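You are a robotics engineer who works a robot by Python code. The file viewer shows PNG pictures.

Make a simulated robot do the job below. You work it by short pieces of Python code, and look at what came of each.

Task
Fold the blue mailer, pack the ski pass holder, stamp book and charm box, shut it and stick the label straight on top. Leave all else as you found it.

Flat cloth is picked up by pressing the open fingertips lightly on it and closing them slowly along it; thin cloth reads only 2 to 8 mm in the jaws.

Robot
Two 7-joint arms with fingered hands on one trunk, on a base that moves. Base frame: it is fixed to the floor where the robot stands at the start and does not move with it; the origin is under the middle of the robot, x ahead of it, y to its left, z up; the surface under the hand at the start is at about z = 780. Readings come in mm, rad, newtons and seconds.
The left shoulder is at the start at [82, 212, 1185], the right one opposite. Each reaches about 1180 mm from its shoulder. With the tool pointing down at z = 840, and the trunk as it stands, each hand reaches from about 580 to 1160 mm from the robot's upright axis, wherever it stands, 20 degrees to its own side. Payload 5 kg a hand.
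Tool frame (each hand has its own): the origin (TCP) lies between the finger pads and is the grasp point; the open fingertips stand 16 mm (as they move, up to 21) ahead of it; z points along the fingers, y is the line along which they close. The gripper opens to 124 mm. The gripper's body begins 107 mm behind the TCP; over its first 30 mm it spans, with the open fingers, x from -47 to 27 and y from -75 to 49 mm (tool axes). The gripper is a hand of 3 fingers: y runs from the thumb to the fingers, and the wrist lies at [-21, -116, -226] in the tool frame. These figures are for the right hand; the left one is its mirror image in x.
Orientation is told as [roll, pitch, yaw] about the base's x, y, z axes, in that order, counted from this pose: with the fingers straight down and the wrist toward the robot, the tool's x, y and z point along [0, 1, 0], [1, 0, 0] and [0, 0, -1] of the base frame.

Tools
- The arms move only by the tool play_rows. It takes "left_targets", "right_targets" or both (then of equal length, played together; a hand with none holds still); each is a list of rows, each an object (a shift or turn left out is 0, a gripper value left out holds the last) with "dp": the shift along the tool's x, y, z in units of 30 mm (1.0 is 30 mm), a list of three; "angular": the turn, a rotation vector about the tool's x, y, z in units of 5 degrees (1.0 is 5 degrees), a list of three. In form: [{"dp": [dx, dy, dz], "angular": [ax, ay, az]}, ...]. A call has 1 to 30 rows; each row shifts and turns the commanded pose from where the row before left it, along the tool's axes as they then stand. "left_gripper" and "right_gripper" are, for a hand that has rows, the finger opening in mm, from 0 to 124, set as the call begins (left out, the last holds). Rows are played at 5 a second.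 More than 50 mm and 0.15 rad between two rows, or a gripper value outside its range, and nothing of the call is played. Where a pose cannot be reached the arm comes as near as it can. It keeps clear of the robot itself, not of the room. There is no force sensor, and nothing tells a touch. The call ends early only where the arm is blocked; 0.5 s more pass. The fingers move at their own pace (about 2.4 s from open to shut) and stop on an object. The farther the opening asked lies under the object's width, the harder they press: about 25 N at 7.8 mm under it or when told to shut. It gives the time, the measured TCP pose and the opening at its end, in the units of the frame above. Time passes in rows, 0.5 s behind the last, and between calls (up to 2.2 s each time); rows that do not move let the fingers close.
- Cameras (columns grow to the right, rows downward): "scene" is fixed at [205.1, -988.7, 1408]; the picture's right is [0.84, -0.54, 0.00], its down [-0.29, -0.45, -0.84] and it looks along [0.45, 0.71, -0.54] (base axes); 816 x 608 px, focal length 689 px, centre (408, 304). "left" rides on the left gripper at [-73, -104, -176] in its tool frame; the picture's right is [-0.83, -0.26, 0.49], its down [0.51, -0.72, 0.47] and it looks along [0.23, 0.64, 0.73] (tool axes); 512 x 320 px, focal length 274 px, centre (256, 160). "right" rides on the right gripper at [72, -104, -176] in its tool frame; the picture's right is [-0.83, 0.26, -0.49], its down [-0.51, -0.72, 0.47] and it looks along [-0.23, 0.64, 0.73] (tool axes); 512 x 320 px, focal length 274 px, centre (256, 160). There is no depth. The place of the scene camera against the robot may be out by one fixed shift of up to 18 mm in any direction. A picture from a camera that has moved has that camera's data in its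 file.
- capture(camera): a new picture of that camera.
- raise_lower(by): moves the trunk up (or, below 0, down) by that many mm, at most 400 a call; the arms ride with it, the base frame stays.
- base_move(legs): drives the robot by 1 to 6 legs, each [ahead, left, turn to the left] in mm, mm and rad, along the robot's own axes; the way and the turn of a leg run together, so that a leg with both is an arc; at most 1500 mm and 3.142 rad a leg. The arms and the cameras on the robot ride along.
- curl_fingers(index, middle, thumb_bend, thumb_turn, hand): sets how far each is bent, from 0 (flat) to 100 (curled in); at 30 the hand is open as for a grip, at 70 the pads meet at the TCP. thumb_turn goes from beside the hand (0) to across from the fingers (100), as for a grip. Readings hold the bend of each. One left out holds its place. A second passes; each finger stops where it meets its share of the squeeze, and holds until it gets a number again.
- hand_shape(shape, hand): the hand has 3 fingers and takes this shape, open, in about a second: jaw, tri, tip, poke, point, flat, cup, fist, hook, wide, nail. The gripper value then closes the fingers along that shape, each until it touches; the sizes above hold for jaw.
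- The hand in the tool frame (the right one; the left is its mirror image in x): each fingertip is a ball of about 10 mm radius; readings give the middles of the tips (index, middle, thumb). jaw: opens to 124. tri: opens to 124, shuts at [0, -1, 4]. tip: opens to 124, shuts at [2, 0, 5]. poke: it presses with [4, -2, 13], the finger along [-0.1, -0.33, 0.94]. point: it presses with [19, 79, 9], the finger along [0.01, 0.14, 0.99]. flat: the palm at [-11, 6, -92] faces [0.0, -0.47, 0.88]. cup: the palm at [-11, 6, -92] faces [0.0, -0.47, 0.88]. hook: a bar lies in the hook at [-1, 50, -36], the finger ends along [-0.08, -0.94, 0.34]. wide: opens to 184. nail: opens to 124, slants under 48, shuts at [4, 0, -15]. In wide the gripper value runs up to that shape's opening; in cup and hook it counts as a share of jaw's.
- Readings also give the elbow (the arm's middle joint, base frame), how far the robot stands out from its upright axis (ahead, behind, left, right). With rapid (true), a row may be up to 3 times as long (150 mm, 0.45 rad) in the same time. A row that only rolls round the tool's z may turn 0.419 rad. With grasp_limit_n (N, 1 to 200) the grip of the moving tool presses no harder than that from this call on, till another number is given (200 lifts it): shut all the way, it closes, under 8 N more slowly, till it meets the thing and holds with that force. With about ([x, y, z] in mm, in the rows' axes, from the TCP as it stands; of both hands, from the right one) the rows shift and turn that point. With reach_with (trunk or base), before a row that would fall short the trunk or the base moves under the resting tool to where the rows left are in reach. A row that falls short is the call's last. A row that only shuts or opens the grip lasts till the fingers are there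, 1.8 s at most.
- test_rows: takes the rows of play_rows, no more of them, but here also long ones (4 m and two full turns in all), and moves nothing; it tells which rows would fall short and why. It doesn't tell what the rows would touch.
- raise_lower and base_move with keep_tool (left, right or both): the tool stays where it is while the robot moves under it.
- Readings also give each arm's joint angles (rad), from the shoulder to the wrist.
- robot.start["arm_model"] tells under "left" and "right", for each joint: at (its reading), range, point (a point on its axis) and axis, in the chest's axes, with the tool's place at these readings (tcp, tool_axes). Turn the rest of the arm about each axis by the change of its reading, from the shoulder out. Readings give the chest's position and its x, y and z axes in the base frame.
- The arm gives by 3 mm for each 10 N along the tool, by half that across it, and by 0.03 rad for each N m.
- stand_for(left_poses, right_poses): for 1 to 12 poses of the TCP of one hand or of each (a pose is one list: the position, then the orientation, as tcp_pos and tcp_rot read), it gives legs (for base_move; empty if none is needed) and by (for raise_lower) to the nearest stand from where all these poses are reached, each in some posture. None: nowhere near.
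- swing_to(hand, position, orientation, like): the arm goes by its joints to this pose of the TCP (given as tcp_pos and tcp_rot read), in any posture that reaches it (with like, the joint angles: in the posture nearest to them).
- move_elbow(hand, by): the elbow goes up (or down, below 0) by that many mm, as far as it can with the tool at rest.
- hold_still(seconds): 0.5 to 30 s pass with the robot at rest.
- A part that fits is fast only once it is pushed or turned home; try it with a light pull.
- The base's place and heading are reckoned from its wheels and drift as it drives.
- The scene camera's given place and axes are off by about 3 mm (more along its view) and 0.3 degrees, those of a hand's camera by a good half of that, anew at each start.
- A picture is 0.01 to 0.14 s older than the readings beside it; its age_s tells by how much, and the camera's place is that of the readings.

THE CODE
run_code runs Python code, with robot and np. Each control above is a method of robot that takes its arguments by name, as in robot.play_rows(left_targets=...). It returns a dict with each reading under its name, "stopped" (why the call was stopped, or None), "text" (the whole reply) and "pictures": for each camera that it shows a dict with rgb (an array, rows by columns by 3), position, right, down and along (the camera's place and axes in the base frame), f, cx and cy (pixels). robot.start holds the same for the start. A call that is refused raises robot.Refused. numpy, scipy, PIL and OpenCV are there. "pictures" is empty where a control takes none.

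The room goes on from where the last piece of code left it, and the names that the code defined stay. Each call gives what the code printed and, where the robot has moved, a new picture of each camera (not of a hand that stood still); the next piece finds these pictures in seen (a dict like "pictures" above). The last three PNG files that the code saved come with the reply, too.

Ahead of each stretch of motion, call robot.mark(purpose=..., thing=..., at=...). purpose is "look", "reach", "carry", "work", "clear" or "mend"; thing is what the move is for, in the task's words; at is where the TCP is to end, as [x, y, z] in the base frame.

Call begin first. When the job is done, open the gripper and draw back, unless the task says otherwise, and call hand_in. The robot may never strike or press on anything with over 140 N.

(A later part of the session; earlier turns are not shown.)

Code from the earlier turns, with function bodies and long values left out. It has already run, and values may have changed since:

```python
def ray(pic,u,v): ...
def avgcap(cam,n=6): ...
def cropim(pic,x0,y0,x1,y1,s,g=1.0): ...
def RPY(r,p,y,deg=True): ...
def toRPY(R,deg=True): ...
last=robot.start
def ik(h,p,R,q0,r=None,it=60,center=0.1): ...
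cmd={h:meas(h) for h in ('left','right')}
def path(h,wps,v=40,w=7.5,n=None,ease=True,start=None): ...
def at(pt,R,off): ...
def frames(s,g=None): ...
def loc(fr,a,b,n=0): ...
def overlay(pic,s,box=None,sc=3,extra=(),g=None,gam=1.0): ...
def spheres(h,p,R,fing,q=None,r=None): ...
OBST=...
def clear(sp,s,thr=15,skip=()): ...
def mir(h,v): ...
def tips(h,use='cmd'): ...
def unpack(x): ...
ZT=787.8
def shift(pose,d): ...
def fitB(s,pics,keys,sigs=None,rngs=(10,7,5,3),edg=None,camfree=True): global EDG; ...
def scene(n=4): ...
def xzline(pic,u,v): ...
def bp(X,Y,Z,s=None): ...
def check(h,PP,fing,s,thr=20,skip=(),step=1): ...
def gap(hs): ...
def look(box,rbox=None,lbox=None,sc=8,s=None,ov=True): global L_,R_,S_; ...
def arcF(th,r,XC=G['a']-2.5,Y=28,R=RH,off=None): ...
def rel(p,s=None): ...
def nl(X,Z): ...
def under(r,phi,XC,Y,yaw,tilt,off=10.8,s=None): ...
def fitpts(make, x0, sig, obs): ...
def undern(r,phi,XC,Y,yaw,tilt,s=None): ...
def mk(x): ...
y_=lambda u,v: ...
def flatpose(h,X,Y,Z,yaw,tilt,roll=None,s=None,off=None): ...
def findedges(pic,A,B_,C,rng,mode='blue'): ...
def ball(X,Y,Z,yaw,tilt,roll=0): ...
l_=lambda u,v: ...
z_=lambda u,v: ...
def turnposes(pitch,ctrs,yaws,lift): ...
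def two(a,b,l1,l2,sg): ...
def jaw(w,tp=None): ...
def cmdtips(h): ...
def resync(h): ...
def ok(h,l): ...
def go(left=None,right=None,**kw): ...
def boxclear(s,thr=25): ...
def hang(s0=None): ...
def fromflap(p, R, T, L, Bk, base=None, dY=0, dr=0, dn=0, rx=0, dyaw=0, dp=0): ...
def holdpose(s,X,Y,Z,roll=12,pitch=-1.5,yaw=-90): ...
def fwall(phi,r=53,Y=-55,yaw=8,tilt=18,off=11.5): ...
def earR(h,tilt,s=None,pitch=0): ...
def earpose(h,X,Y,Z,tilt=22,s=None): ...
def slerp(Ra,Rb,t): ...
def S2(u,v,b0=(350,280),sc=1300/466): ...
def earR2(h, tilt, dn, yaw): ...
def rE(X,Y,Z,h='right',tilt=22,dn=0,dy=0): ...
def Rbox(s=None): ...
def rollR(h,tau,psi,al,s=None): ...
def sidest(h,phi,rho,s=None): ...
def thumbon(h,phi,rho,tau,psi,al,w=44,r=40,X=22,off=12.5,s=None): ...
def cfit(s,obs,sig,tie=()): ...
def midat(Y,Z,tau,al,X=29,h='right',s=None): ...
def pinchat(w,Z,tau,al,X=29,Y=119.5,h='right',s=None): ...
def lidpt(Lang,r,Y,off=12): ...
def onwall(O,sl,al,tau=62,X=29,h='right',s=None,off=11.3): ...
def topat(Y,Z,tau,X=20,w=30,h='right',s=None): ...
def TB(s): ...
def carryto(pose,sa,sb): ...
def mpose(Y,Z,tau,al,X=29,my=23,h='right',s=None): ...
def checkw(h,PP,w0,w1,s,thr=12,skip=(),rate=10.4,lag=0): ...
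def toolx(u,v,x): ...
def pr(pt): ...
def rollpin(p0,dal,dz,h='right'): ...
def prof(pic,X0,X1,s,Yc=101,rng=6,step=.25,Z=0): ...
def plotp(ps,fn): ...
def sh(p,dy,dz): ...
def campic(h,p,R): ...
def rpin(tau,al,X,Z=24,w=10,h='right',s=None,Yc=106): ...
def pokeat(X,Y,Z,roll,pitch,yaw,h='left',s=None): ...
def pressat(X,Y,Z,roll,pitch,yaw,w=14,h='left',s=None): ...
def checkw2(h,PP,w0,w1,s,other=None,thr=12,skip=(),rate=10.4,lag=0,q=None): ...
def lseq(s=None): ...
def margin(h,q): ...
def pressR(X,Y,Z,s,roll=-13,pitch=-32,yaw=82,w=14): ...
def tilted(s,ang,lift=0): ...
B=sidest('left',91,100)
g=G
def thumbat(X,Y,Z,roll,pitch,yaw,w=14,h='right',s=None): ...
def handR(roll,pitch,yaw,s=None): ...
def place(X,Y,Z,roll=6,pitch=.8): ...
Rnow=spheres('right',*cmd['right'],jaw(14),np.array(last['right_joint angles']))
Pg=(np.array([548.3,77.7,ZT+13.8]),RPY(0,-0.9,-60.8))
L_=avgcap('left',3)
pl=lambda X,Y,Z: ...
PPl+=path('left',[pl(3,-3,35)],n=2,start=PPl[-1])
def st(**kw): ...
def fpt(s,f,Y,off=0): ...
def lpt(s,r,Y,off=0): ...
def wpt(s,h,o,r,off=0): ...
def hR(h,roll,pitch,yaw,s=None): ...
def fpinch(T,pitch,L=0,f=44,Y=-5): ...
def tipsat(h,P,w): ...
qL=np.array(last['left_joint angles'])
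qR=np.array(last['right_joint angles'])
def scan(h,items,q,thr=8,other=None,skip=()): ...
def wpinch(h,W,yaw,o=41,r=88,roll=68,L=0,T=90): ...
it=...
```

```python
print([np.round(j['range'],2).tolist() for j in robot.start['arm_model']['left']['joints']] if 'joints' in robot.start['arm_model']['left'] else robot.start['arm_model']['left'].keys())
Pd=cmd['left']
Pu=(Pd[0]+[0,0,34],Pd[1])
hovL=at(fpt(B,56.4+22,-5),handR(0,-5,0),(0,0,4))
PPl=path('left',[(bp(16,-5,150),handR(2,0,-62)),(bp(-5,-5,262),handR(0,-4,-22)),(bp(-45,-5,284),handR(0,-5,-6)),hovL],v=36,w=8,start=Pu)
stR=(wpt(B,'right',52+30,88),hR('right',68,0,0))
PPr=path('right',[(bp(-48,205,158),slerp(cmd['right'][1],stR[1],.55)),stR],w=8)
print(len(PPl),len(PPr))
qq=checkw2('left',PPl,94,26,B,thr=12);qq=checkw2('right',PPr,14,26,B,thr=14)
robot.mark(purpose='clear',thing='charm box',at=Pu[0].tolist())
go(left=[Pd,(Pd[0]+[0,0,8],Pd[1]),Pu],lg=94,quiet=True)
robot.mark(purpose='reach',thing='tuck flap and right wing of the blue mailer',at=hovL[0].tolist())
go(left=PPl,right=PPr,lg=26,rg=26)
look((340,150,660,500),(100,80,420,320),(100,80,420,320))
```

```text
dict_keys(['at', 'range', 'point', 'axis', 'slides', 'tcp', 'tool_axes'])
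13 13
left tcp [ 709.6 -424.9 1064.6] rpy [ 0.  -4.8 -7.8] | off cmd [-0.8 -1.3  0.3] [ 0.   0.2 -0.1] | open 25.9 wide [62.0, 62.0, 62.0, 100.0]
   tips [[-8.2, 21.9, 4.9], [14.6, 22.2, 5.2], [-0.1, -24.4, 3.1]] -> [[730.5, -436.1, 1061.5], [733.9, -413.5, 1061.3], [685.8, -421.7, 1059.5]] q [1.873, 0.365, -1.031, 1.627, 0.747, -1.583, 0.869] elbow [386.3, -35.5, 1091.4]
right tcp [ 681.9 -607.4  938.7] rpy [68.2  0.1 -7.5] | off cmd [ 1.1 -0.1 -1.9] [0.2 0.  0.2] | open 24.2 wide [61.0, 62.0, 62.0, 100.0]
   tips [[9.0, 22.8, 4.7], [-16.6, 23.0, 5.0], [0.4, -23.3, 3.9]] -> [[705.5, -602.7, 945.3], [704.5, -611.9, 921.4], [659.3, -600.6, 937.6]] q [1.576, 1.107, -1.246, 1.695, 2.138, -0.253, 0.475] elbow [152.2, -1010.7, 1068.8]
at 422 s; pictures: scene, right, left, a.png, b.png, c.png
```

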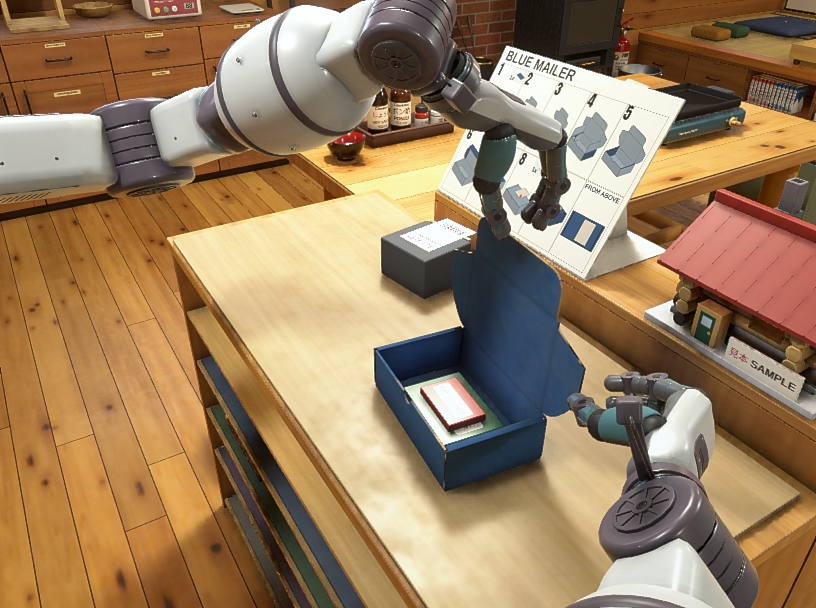

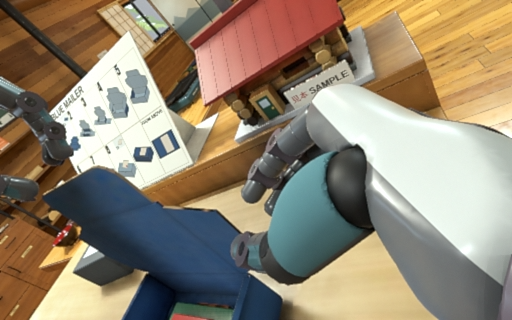

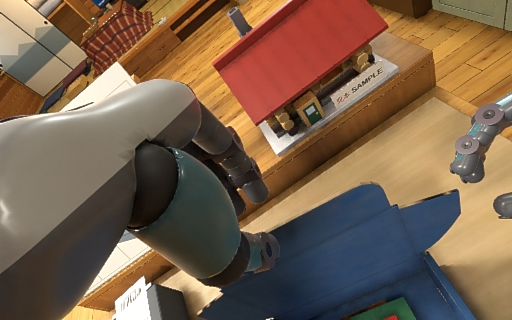

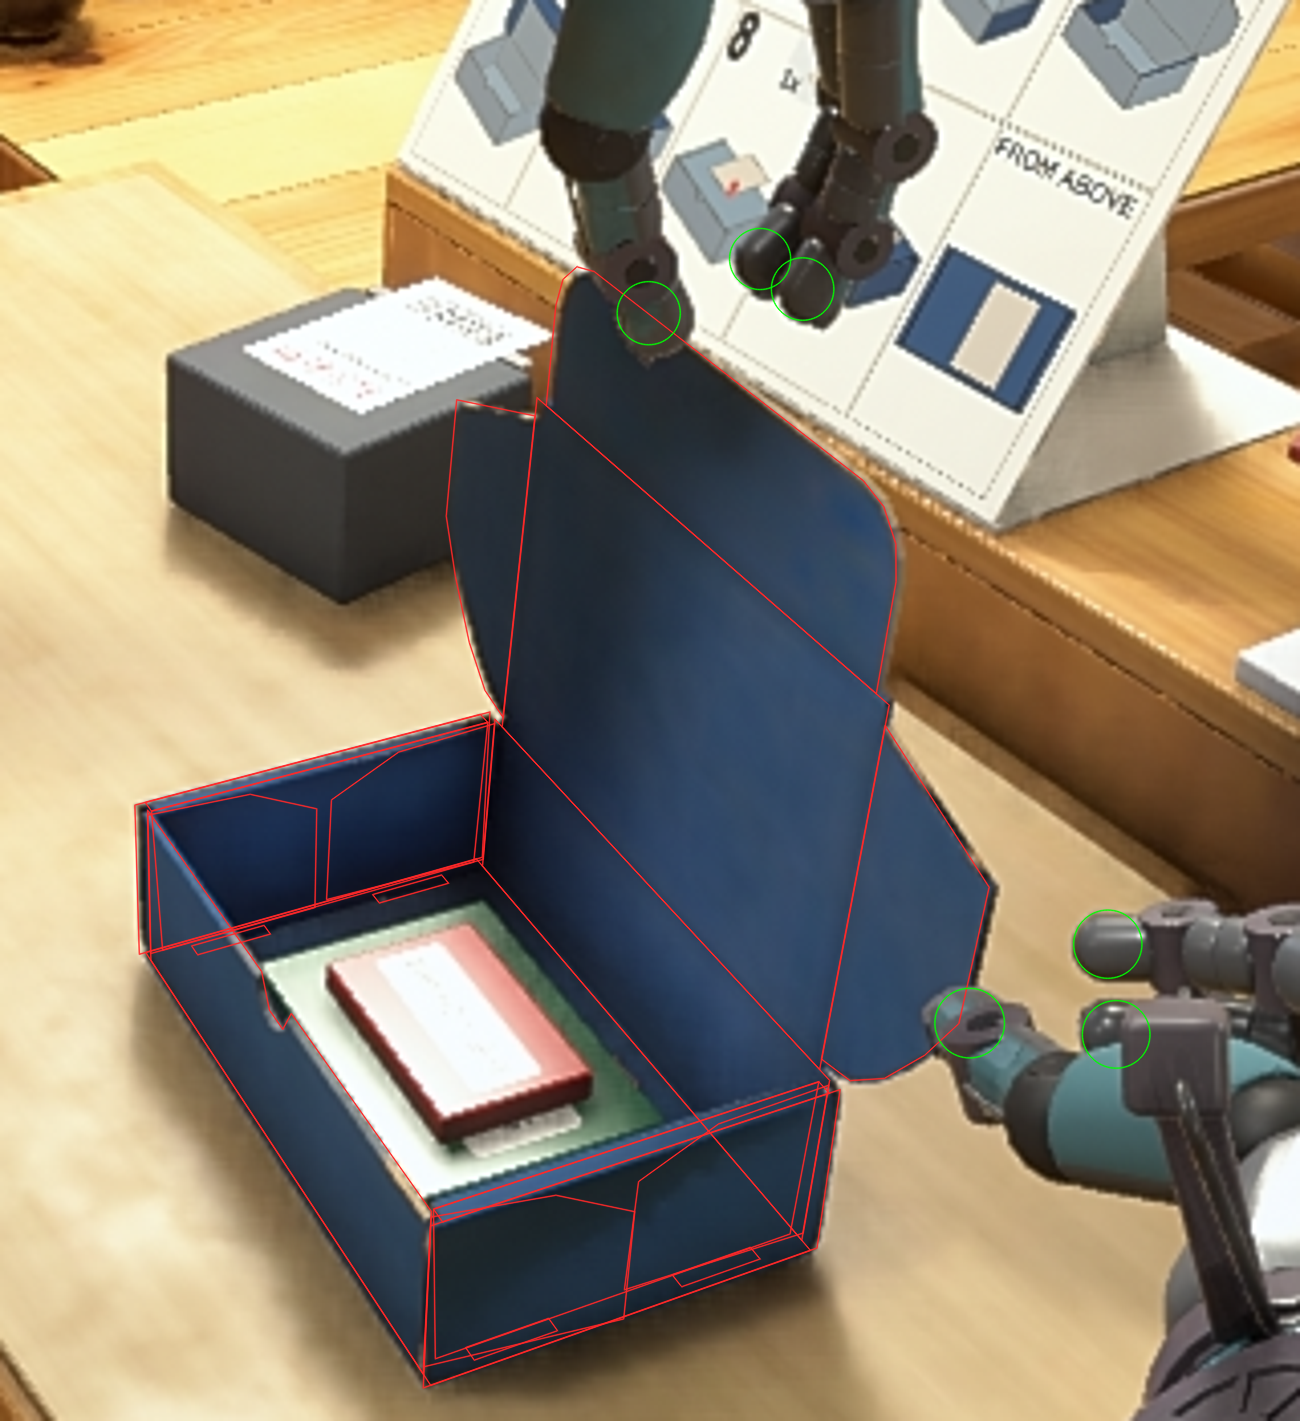

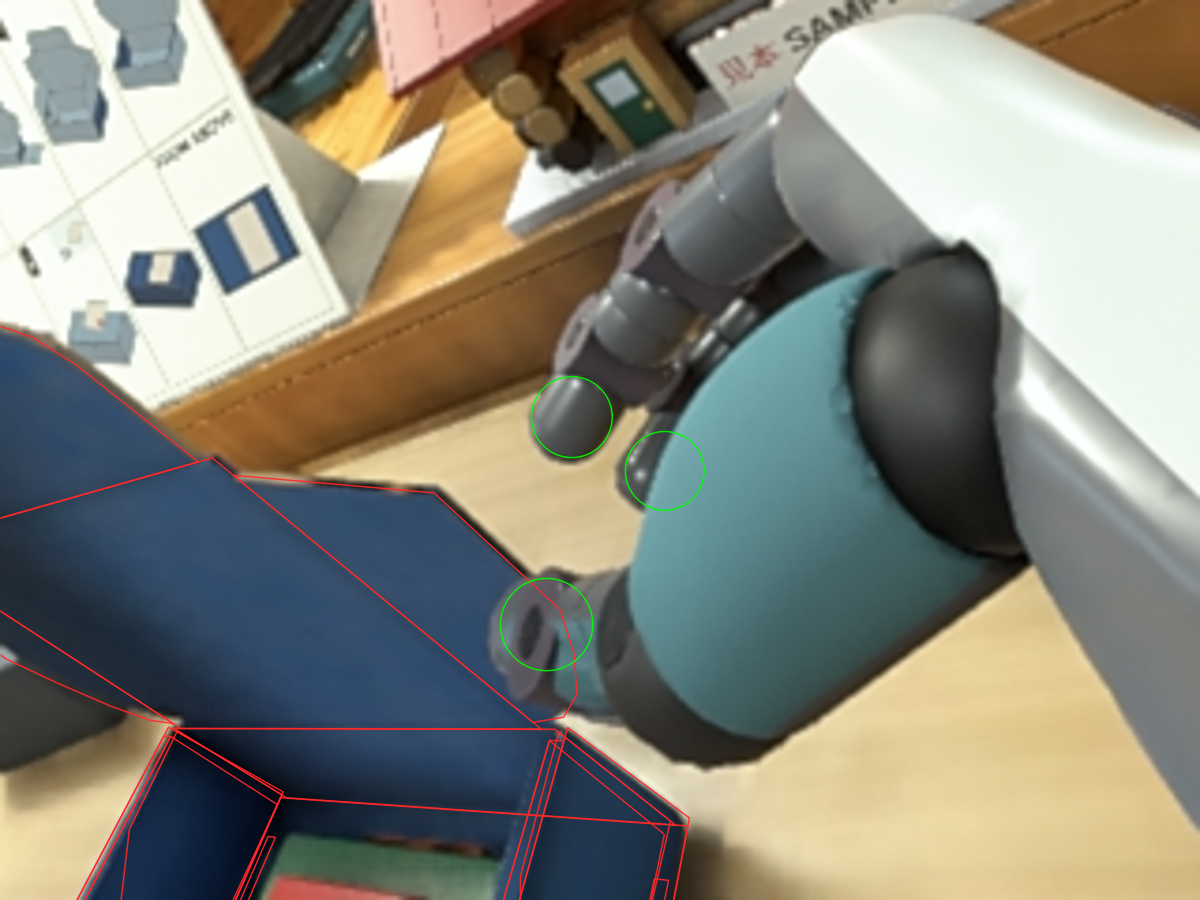

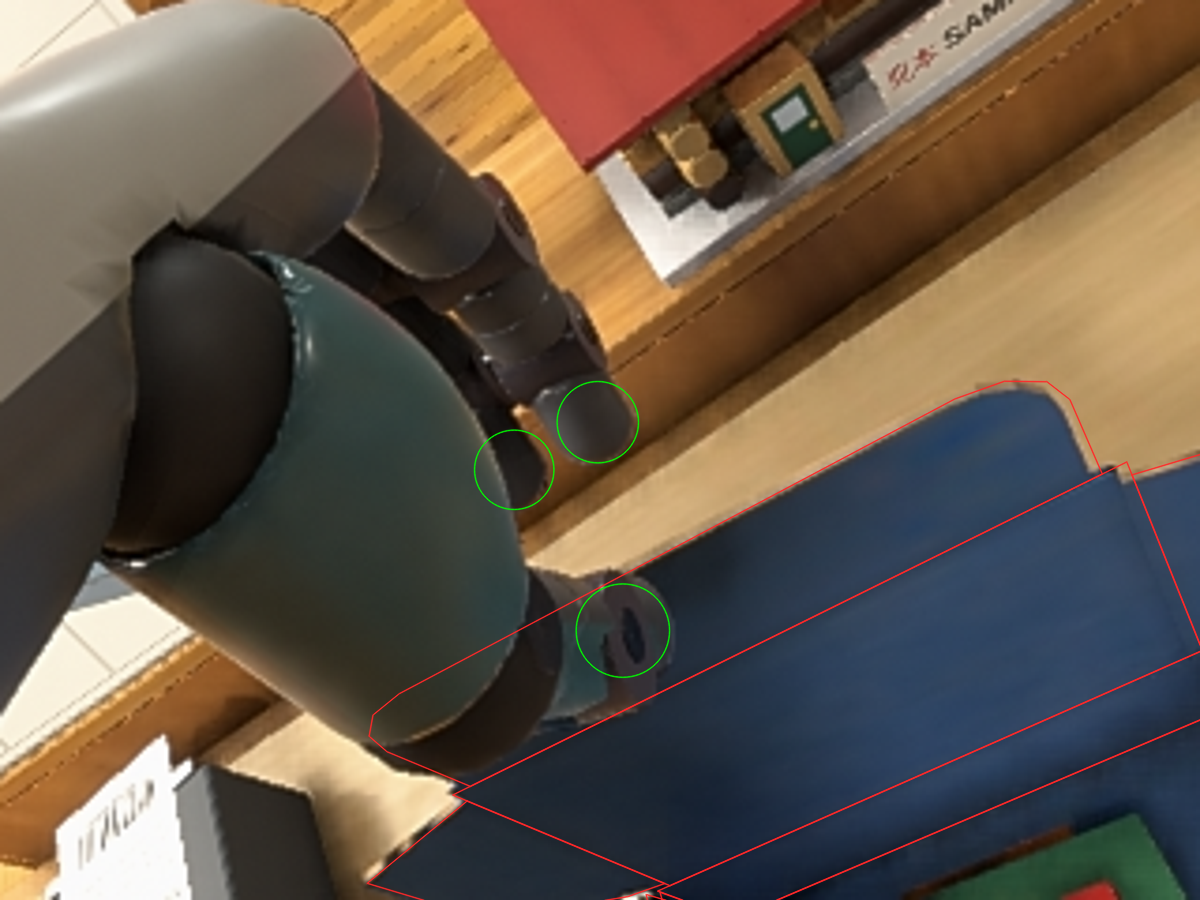

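```python
L0=B['L']
P0=fpinch(0.7,-5,L=L0)
robot.mark(purpose='work',thing='tuck flap of the blue mailer',at=fpinch(120,-62,L=L0)[0].tolist())
go(left=path('left',[P0],n=3),quiet=True)
go(left=[P0]*2,lg=0,grasp_limit_n=8)
Ts=[4,11,20,30,40,50,59,67,74,80,84]
PPl=[fpinch(T,-5-T*55/84,L=L0,f=44-2*T/84) for T in Ts]
go(left=PPl,grasp_limit_n=4)
s1=st(T=84)
look((340,150,660,500),(100,80,420,320),None,s=s1)
```

```text
left tcp [ 710.3 -424.6 1028.9] rpy [ 0.2 -4.8 -7.9] | off cmd [ 1.2 -1.1 -1.1] [ 0.2  0.2 -0.1] | open 0.4 wide [70.0, 70.0, 69.0, 100.0]
   tips [[-9.1, 7.5, 5.5], [16.0, 8.2, 5.5], [0.0, -12.6, 3.1]] -> [[716.9, -434.7, 1024.0], [721.0, -409.9, 1024.2], [698.1, -422.9, 1024.8]] q [1.822, 0.375, -1.044, 1.642, 0.71, -1.55, 0.878] elbow [374.3, -29.9, 1071.2]
left tcp [ 661.3 -417.7  994.4] rpy [ -0.1 -59.6  -8. ] | off cmd [-1.4 -0.5  3.3] [-0.   0.4 -0.3] | open 0.0 wide [69.0, 69.0, 69.0, 100.0]
   tips [[-9.2, 10.2, 4.4], [15.3, 8.5, 5.4], [0.0, -10.8, 2.6]] -> [[668.9, -428.1, 1001.0], [672.3, -403.8, 999.0], [658.1, -417.3, 983.8]] q [1.454, 0.571, -1.222, 2.044, -0.55, -1.169, 1.403] elbow [276.0, 55.0, 938.2]
at 428 s; pictures: scene, left, a.png, b.png
```

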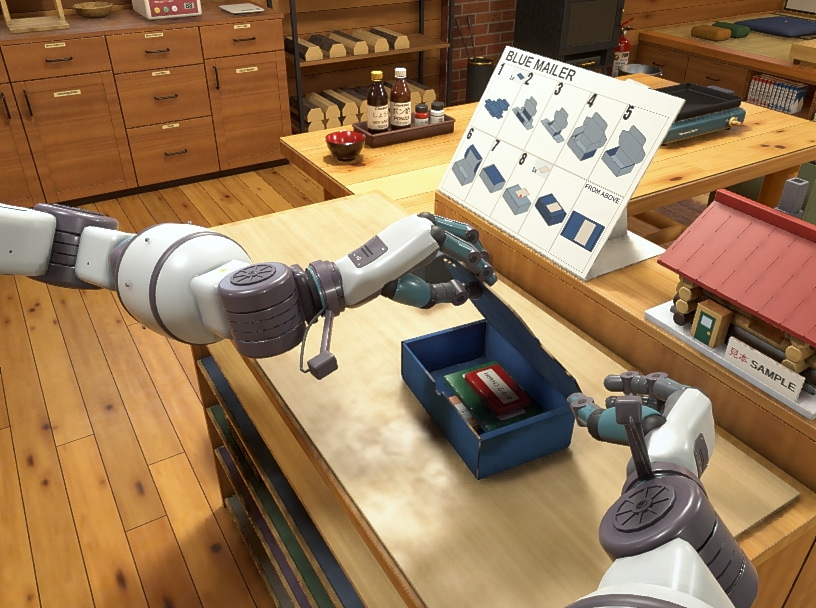

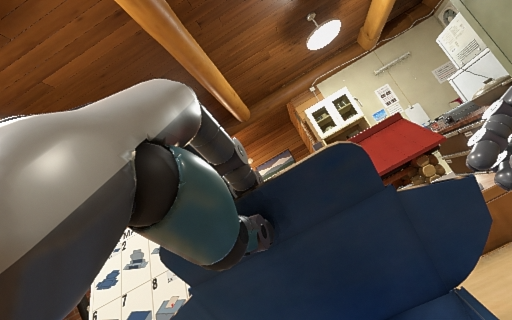

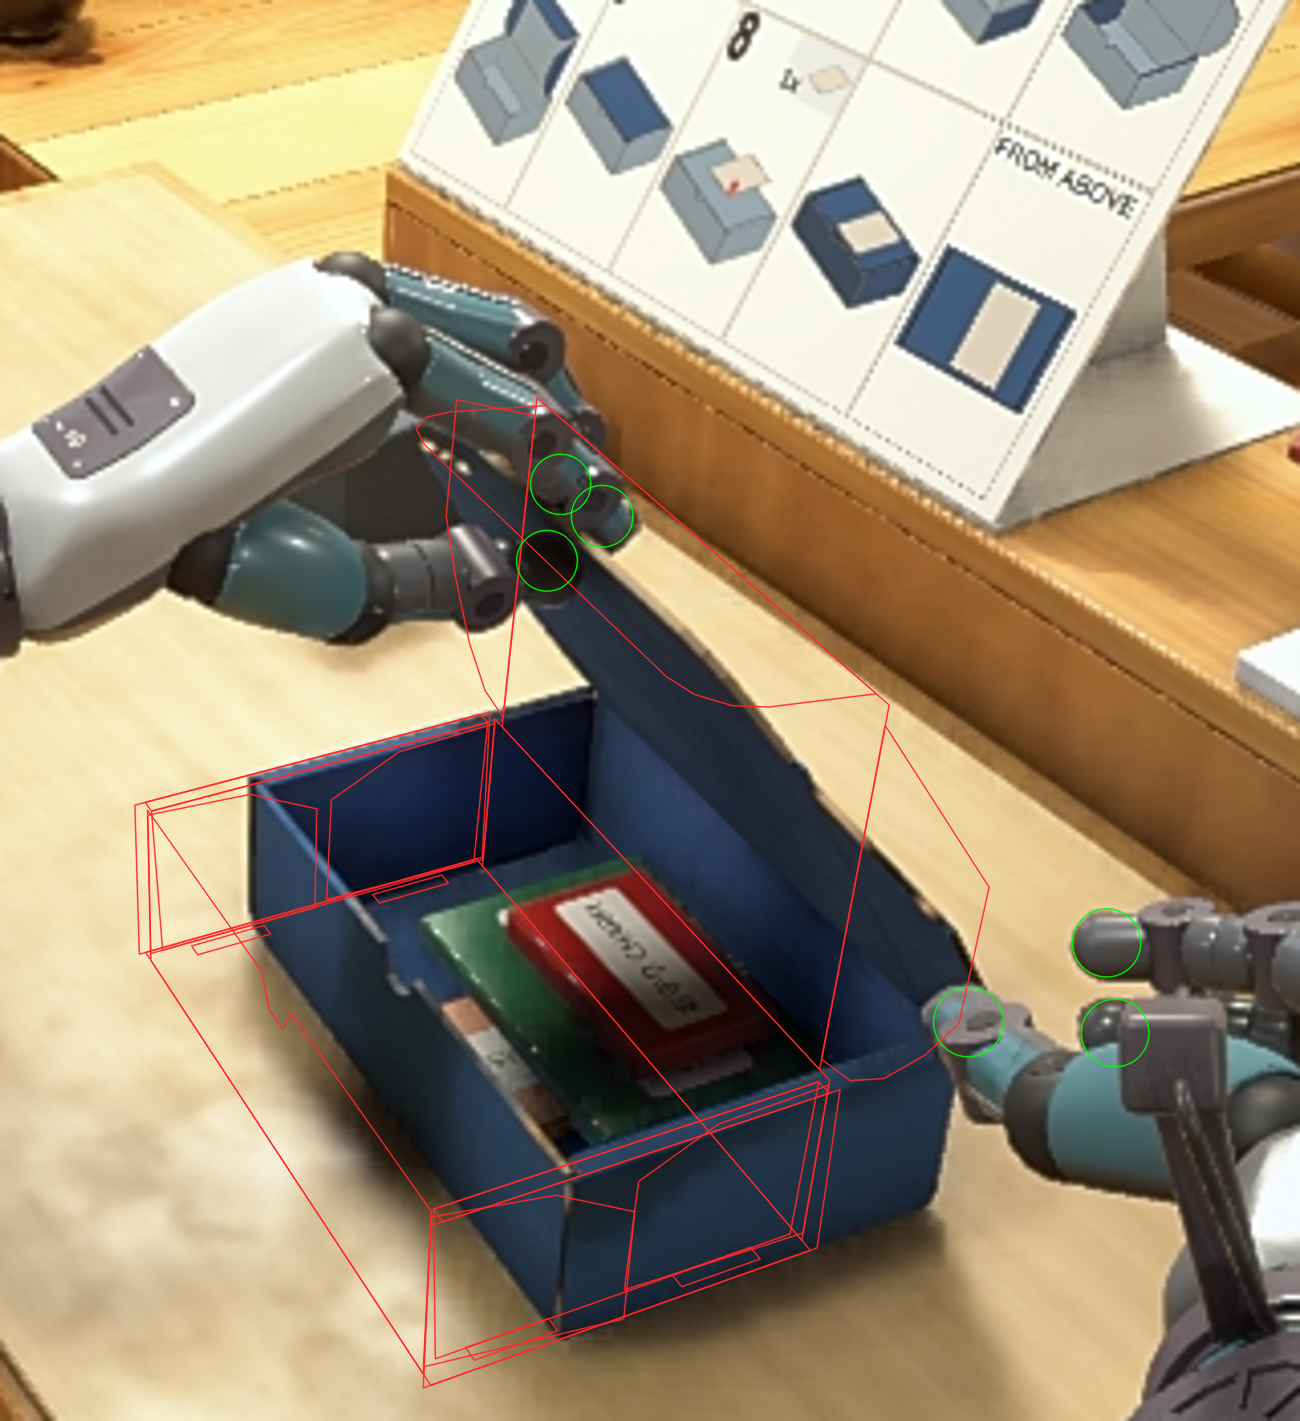

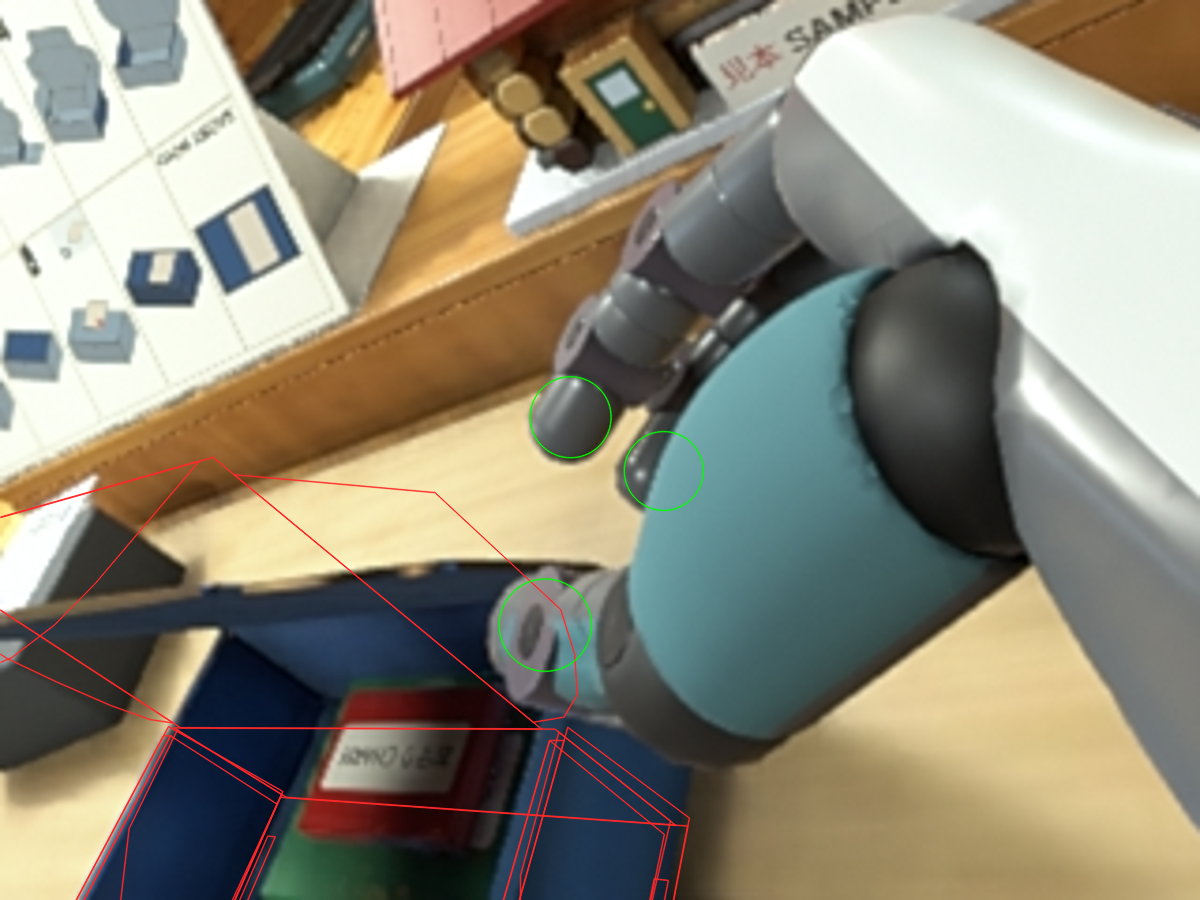

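```python
S_=scene(8);R_=avgcap('right',4);L_=avgcap('left',4)
cropim(S_,385,235,605,490,5,.7).save('a.png')
cropim(L_,140,120,512,320,3.4,.6).save('b.png')
```

```text
at 428 s; pictures: a.png, b.png
```

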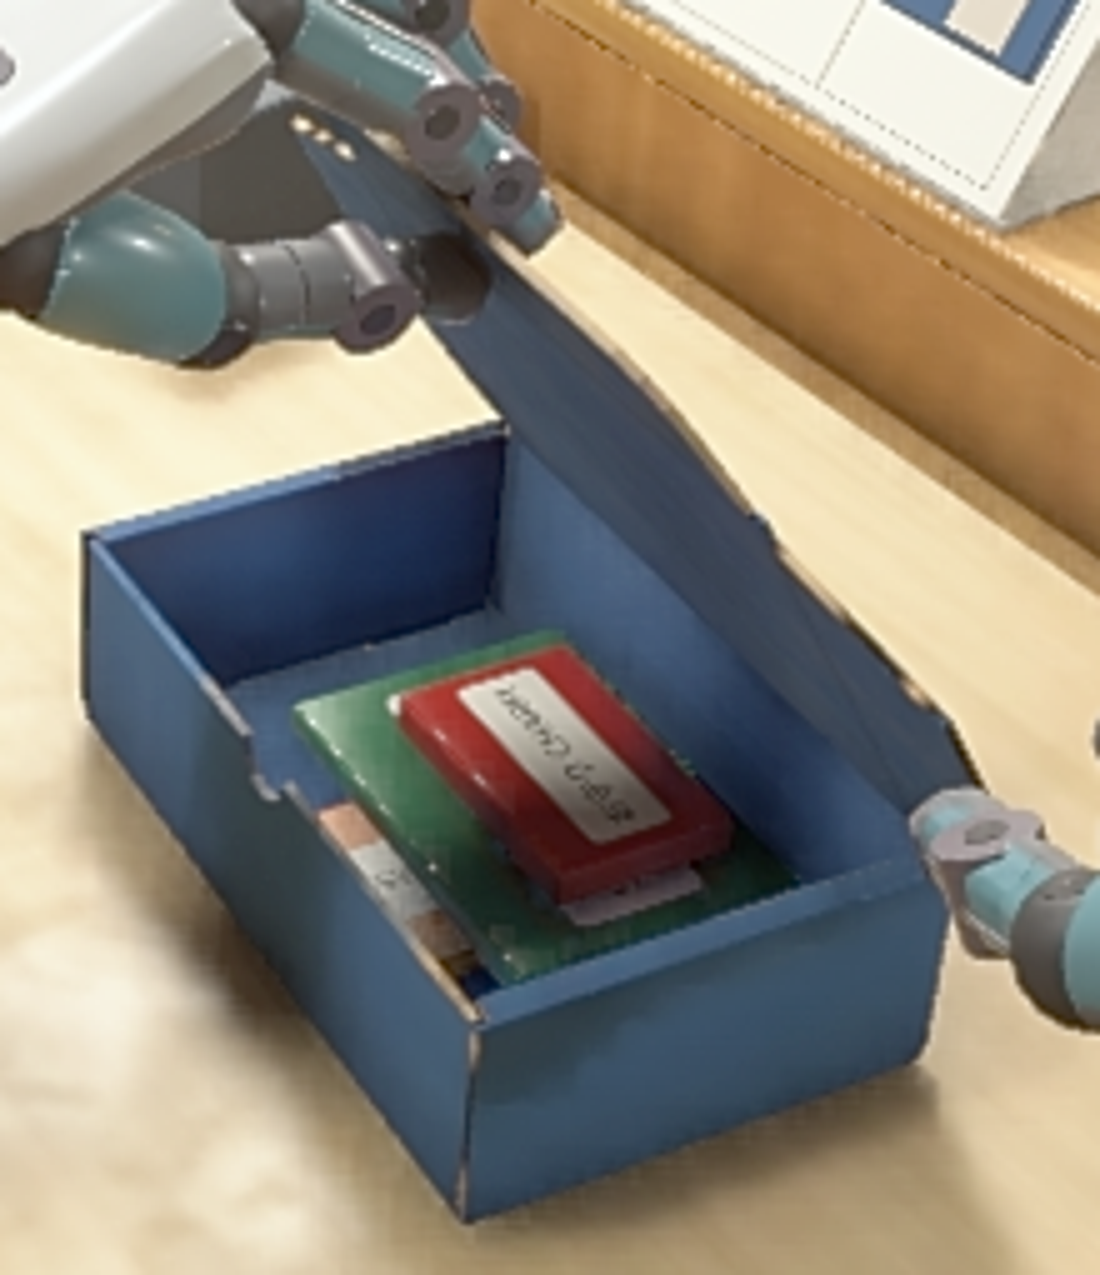

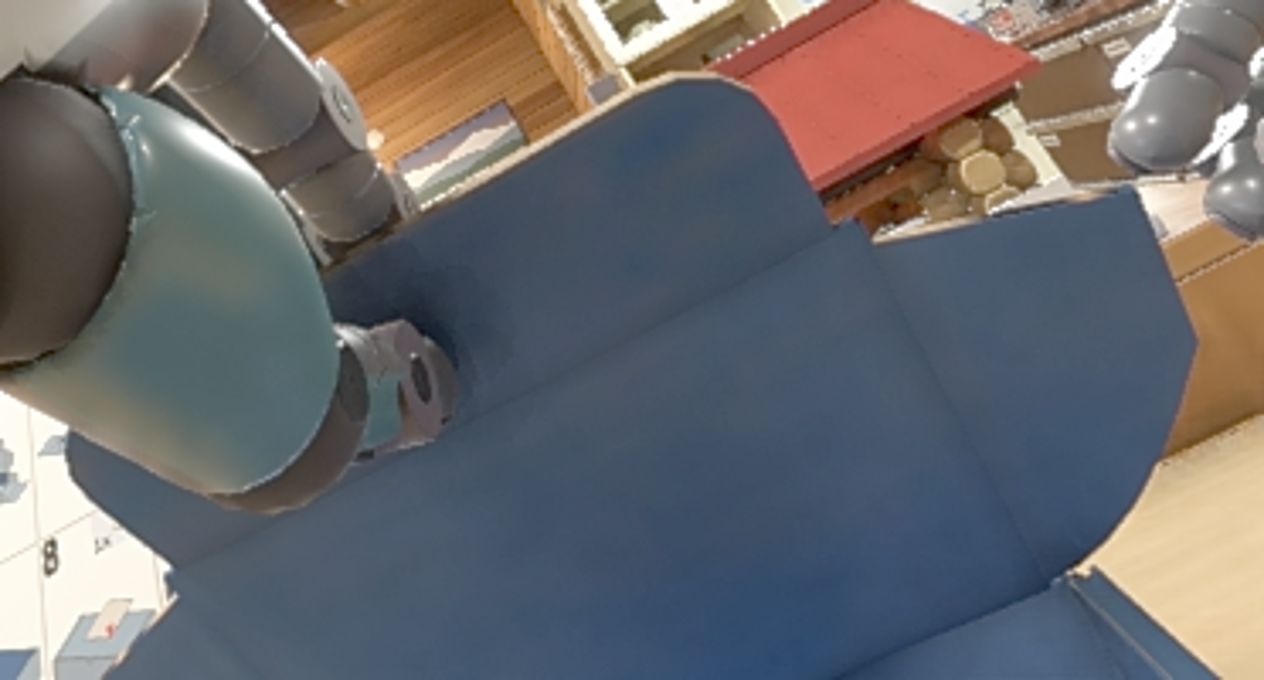

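```python
obs=[(S_,(385,235),5,[('O-',g['ho'],g['so'],85,533),('O-',0,g['so'],85,712),('F',g['hf'],g['bw'],475,1022),('O+',0,g['so'],466,1218),('O+',0,-g['so'],922,1060),('F',g['hf'],11,290,786),('O-',g['ho'],-g['so'],505,425),('L',g['ld'],g['lw'],762,518),('W+',g['wl'],g['w2'],945,718)]),
     (L_,(140,120),3.4,[('L',g['ld'],g['lw'],860,224),('W+',g['wl'],g['w2'],1133,188),('W+',g['wl'],g['w1'],1196,345),('L',g['ld'],-g['lw'],168,572),('O+',g['ho'],-g['so'],1092,568),('T',g['fl'],g['fw']-g['fr'],672,76)])]
s1=st(x=B['x']+45,y=B['y']-5,L=30,T=5)
s2=cfit(s1,obs,{'x':20,'y':10,'z':3,'yaw':6,'ry':5,'L':20,'T':20,'F':2,'B':2,'W+':5})
for X,Y in ((65,109),(-65,109)):print(X,Y,(bp(X,Y,0,s2)[2]-788.3).round(1))
overlay(S_,s2,(385,235,605,490),5,[],gam=.7).save('a.png')
overlay(L_,s2,(140,120,512,320),3.4,[],gam=.6).save('b.png')
def onbox(pic,u,v,Z,s):
    o,d=ray(pic,u,v);F=frames(s)['base'];t=((F[0]+Z*F[3]-o)@F[3])/(d@F[3]);return rel(o+t*d,s)
for nm,u,v,Z in (('pass front-left',315,812,10),('book front-left',292,706,18.7),('book back-left',557,629,18.7),('book front-right',515,982,18.7),('charm fl',396,690,30.7),('charm bl',566,642,30.7),('charm br',733,817,30.7),('charm fr',562,880,30.7)):
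    print(nm,onbox(S_,385+u/5,235+v/5,Z,s2).round(1))
```

```text
{'x': 680.1, 'y': -421.2, 'z': 785.7, 'yaw': -187.2, 'ry': 1.1, 'L': 29.1, 'T': 1.0, 'F': 90.1, 'B': 88.3, 'W+': -0.2} err [ 0.3  0.6  1.8  1.7  2.4  1.2  2.6  2.4  0.9  1.7  0.8  1.1  1.8  3.4 10.9]
65 109 -3.8
-65 109 -1.4
pass front-left [ 35.2 -31.3  10. ]
book front-left [ 24.5 -65.6  18.7]
book back-left [-61.  -63.2  18.7]
book front-right [25.2 58.3 18.7]
charm fl [  2.3 -46.   30.7]
charm bl [-51.4 -43.8  30.7]
charm br [-51.6  40.3  30.7]
charm fr [ 2.  41.7 30.7]
at 428 s; pictures: a.png, b.png
```

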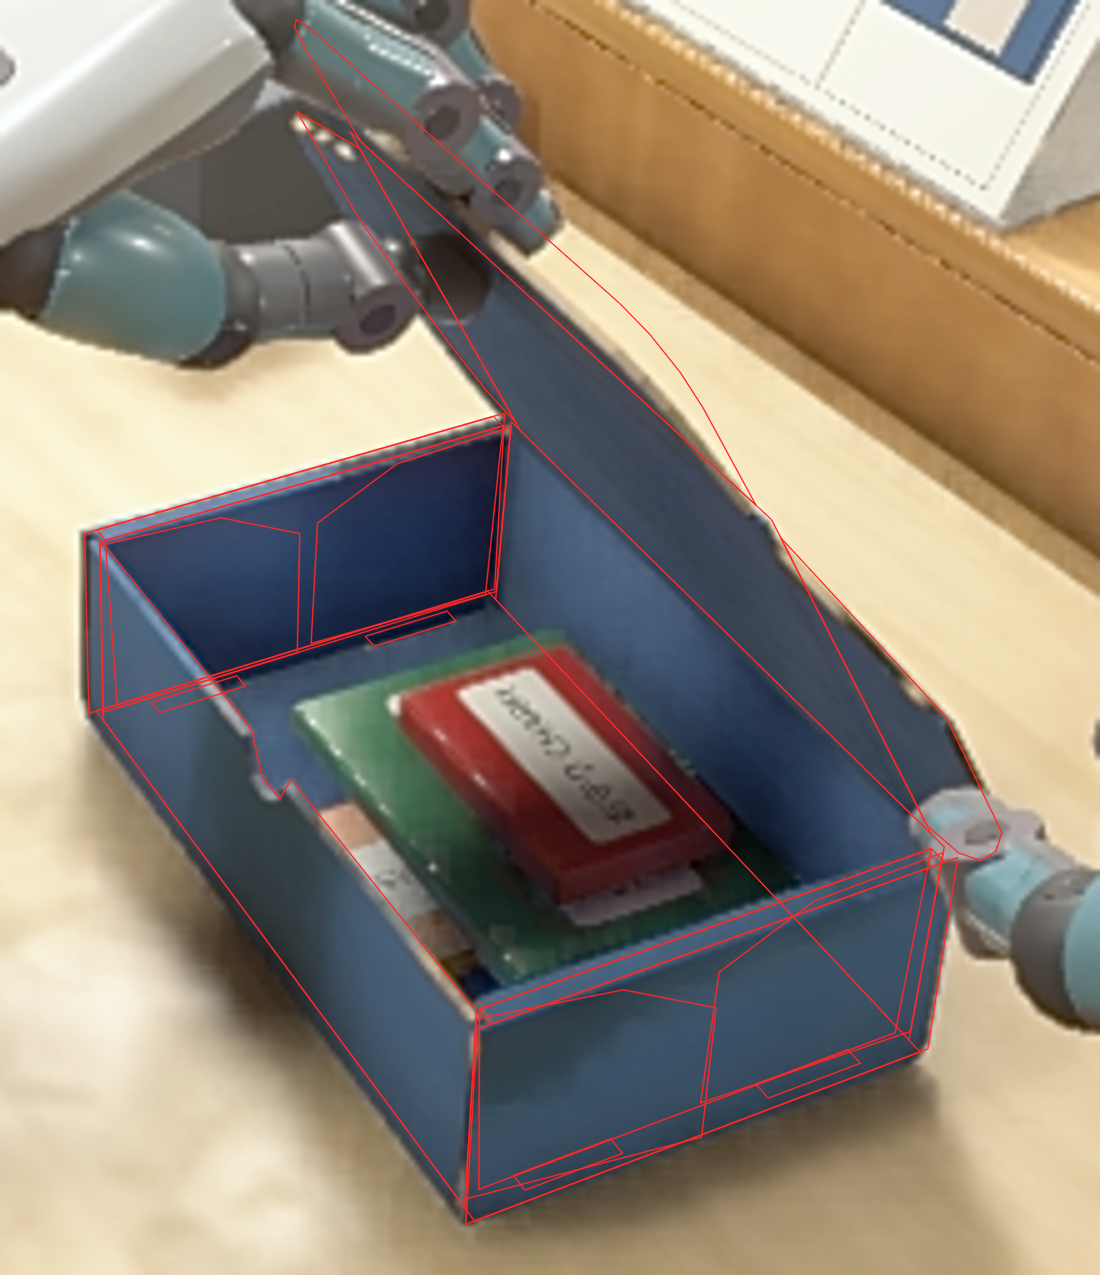

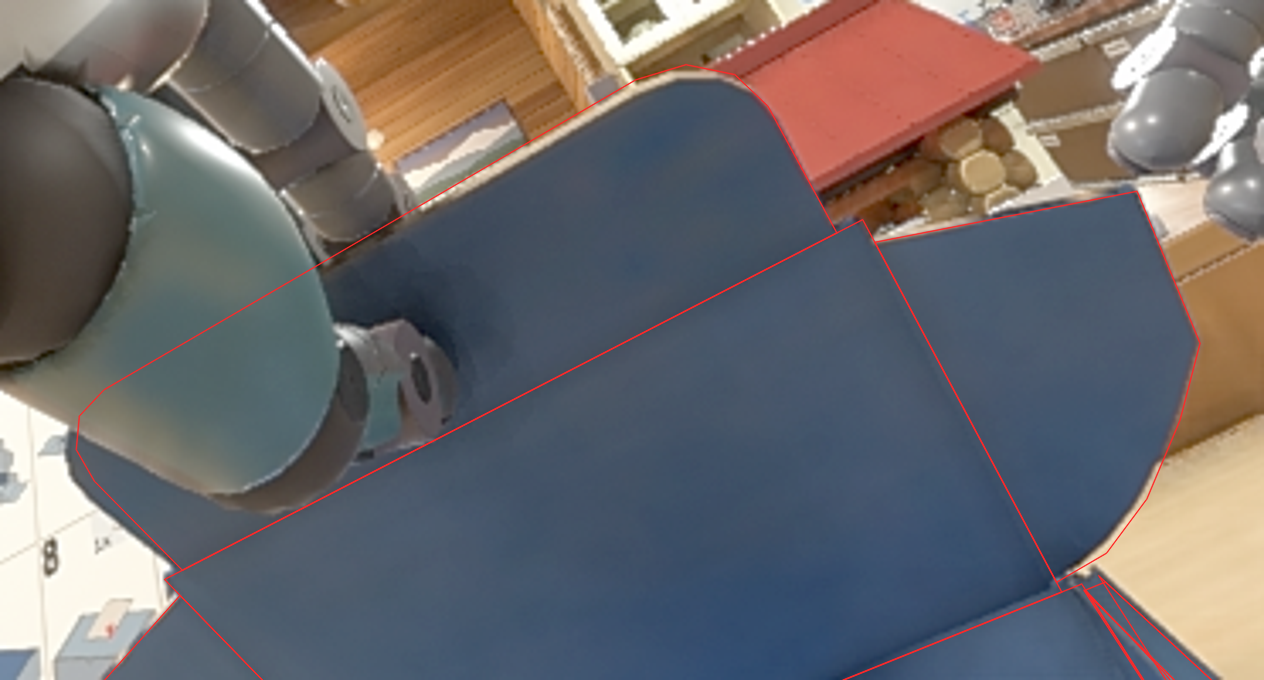

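```python
obs[1][3].pop()
s2=cfit(s1,obs,{'x':20,'y':10,'yaw':6,'L':20,'F':1,'B':1})
tp=tips('left','meas');pc=((tp[0]+tp[1])/2+tp[2])/2
F=frames(dict(s2,T=0))['T'];d=pc-F[0];a_,n_=d@F[1],d@F[3]+.7
print('pinch f,T,Y',np.hypot(a_,n_).round(1),np.degrees(np.arctan2(n_,a_)).round(1),(d@F[2]).round(1))
s2['T']=float(np.degrees(np.arctan2(n_,a_)));f0=float(np.hypot(a_,n_));Y0=float(d@F[2])
B.update({k:s2[k] for k in('x','y','yaw','L','T','F','B')})
overlay(S_,B,(385,235,605,490),5,[],gam=.7).save('a.png')
OBST.pop('load',None)
qL=np.array(last['left_joint angles']);qR=np.array(last['right_joint angles'])
Lnow=spheres('left',*cmd['left'],jaw(3),qL)
Pend=fpinch(125,-66,L=8,f=40,Y=Y0);q,_=ik('left',*Pend,qL,center=.02,it=60);Lend=spheres('left',*Pend,jaw(16),q);print(rel(Pend[0]),q.round(2))
for Y,Z,roll,yaw in ((55,48,48,0),(60,48,42,0),(55,46,45,5)):
    P_=at(bp(65,Y,Z),hR('right',roll,0,yaw),(0,0,4));q,e=ik('right',*P_,qR,center=.02,it=80);sp=spheres('right',*P_,jaw(24),q)
    print(Y,Z,roll,round(e,1),q.round(2),clear(sp,B,14),gap([sp,Lnow]),gap([sp,Lend]))
print(np.round(robot.start['arm_model']['right']['range'],2).tolist())
```

```text
{'x': 679.0, 'y': -421.2, 'yaw': -187.1, 'L': 31.5, 'F': 89.8, 'B': 87.8} err [2.3 1.8 4.1 0.2 2.6 3.3 3.3 1.7 0.8 2.2 0.8 1.9 2.4 1.8]
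pinch f,T,Y 33.0 8.6 -2.8
[-20.5  -2.8 169.2] [ 1.3  0.5 -1.1  1.9 -0.8 -1.   1.5]
55 48 48 0.0 [ 1.5  1.  -1.2  1.9  0.7 -0.6  1.6] {('index', 'F'): 12.0, ('middle', 'F'): 11.8, ('thumb', 'F'): 7.1, ('middle', 'FE+'): 1.9, ('middle', 'O+'): -3.9, ('middle', 'R+'): -9.1, ('middle', 'I+'): -8.0} (46.0, 'cam', 'cam') (62.3, 'thumb', 'cam')
60 48 42 0.0 [ 1.5  0.9 -1.2  2.   0.7 -0.7  1.6] {('index', 'F'): 12.1, ('middle', 'F'): 11.8, ('thumb', 'F'): 7.2, ('middle', 'FE+'): 3.2, ('middle', 'O+'): -2.2, ('middle', 'R+'): -7.8, ('middle', 'I+'): -7.7} (39.1, 'cam', 'cam') (58.1, 'wrist', 'cam')
55 46 45 0.0 [ 1.6  1.  -1.3  1.9  0.9 -0.6  1.4] {('index', 'F'): 12.4, ('middle', 'F'): 13.8, ('thumb', 'F'): 5.5, ('middle', 'FE+'): 7.1, ('middle', 'O+'): -0.1, ('palm', 'O+'): 13.9, ('middle', 'R+'): -4.6, ('palm', 'R+'): 13.1, ('middle', 'I+'): -5.1} (51.1, 'cam', 'cam') (66.2, 'cam', 'cam')
[[-1.15, 2.97], [-0.4, 2.57], [-2.57, 2.57], [0.03, 2.51], [-2.86, 2.86], [-2.01, 2.01], [-3.0, 3.0]]
at 428 s; pictures: a.png
```

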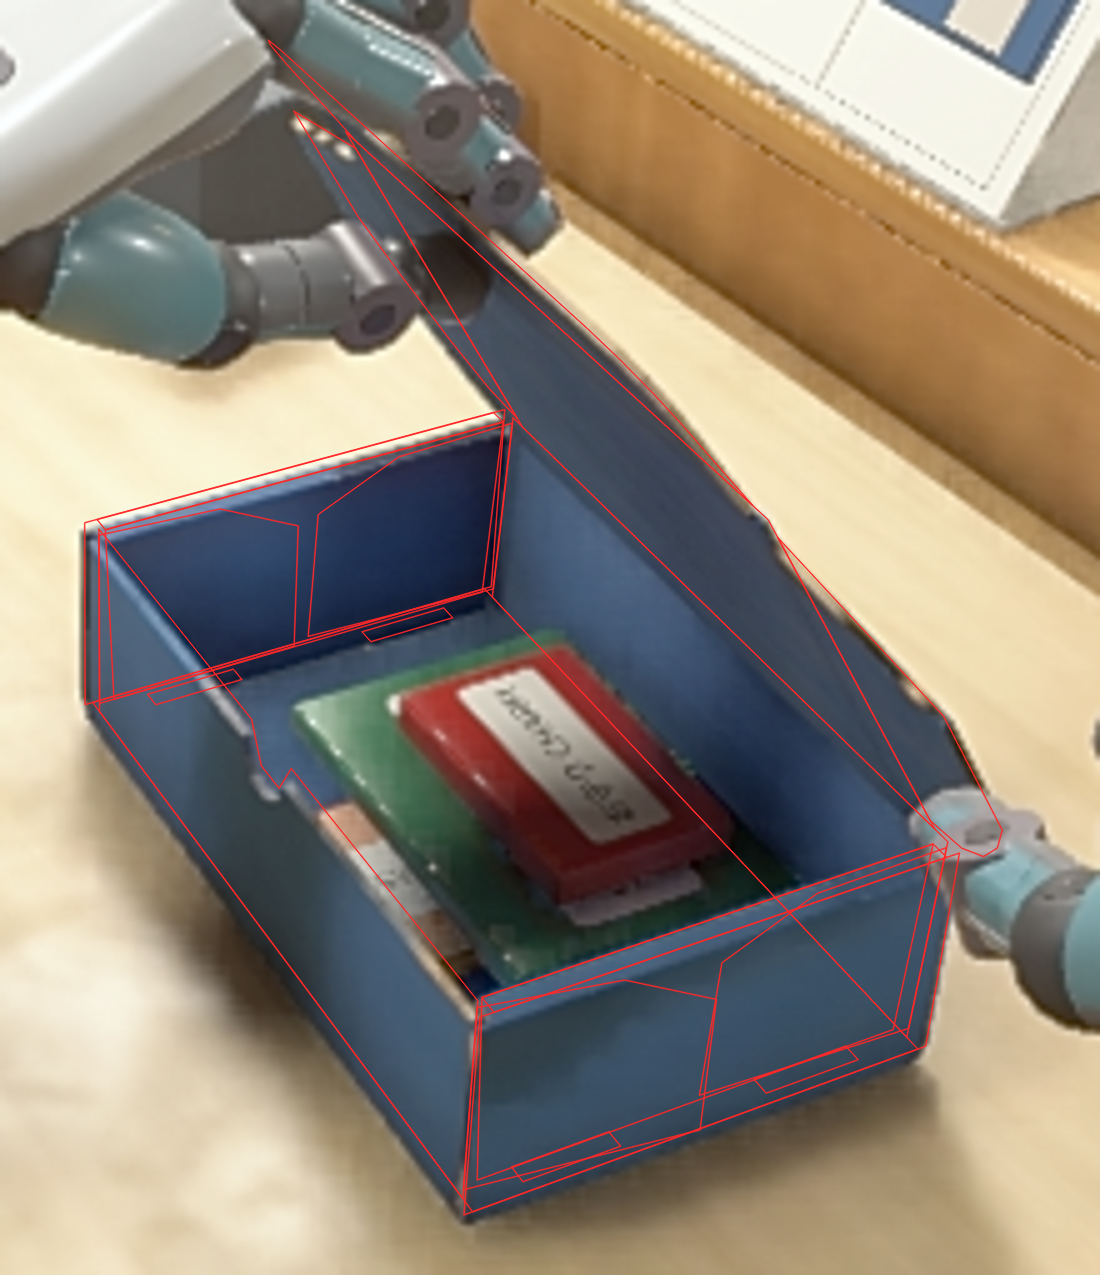

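```python
B['y']=-423.5
def fpush(T,pitch,L=0,f=44,Y=-3,w=16,h='left',s=None):
    s=dict(s or B,T=T,L=L);return at(fpt(s,f,Y,off=10.5),handR(0,pitch,0,s),(0,w/2+10,4.7))
LL=[cmd['left'],fpinch(75,-74,L=0,f=46,Y=-3),fpush(100,-72,f=44),fpush(130,-68,f=39)]
LS=[];q=qL
for P_ in LL:
    q,_=ik('left',*P_,q,center=.02,it=60);LS.append(spheres('left',*P_,jaw(12),q));print(rel(P_[0]).round(0),q.round(2),clear(LS[-1],st(L=0,T=90),20,('T',)))
for Y,Z,roll,yaw in ((36,48,42,0),(38,49,38,0),(32,48,45,0),(40,50,36,0)):
    P_=at(bp(65,Y,Z),hR('right',roll,0,yaw),(0,0,4));q,e=ik('right',*P_,qR,center=.02,it=80);sp=spheres('right',*P_,jaw(22),q)
    print(Y,Z,roll,round(e,1),q.round(2),clear(sp,B,14,('F',)),[gap([sp,l]) for l in LS])
```

```text
[ 17.  -4. 203.] [ 1.4  0.5 -1.1  2.  -0.6 -1.1  1.3] {}
[-25.  -3. 209.] [ 1.2  0.4 -1.   1.9 -1.  -0.9  1.5] {}
[-18.  -3. 183.] [ 1.2  0.4 -1.   1.9 -1.  -0.9  1.5] {}
[-24.  -3. 164.] [ 1.1  0.4 -0.9  1.9 -0.9 -0.9  1.4] {}
36 48 42 0.0 [ 1.5  0.9 -1.2  2.   0.7 -0.7  1.6] {('middle', 'R+'): 10.0, ('middle', 'I+'): 9.7} [(27.2, 'cam', 'cam'), (31.0, 'wrist', 'cam'), (38.6, 'wrist', 'cam'), (38.1, 'wrist', 'cam')]
38 49 38 0.0 [ 1.6  0.9 -1.3  2.   0.7 -0.8  1.6] {('middle', 'R+'): 12.9, ('middle', 'I+'): 12.8} [(25.6, 'cam', 'cam'), (26.8, 'wrist', 'cam'), (36.4, 'wrist', 'cam'), (36.4, 'wrist', 'cam')]
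32 48 45 0.0 [ 1.5  0.9 -1.2  1.9  0.7 -0.7  1.6] {('middle', 'R+'): 9.5, ('palm', 'R+'): 12.2, ('middle', 'I+'): 9.5, ('palm', 'I+'): 13.8} [(28.2, 'cam', 'cam'), (32.2, 'wrist', 'cam'), (38.5, 'wrist', 'cam'), (37.8, 'wrist', 'cam')]
40 50 36 0.0 [ 1.6  0.9 -1.3  2.   0.7 -0.8  1.6] {('middle', 'R+'): 13.8, ('middle', 'I+'): 13.4} [(26.0, 'cam', 'cam'), (25.9, 'wrist', 'cam'), (36.4, 'wrist', 'cam'), (36.6, 'wrist', 'cam')]
at 428 s; pictures: none, as the robot has not moved
```

```python
PF=at(bp(65,36,48),hR('right',43,0,0),(0,0,4))
PFu=(PF[0]-PF[1][:,2]*42,PF[1])
PPr=path('right',[(bp(40,165,135),hR('right',60,0,0)),PFu],v=30)
PPr+=path('right',[PF],n=3,start=PFu)
Pre=at(fpt(B,46,-3),handR(0,-52,0),(0,0,4))
PPl=[cmd['left']]*2+path('left',[Pre],n=4)
q,_=ik('left',*Pre,qL,center=.02,it=60);Lre=spheres('left',*Pre,jaw(8),q)
qq=checkw2('right',PPr,24,22,B,thr=8,other=Lre);print(len(PPr))
```

```text
6 [ 606.2 -493.   875.3] 22 0.0 {('middle', 'R+'): 6.8, ('middle', 'I+'): 7.0} 
9 [ 608.9 -460.3  846.1] 22 0.0 {('thumb', 'F'): 7.3} 
10 [ 609.7 -453.9  839.2] 22 0.0 {('thumb', 'F'): 6.2} (21.8, 'cam', 'cam')
11
at 428 s; pictures: none, as the robot has not moved
```

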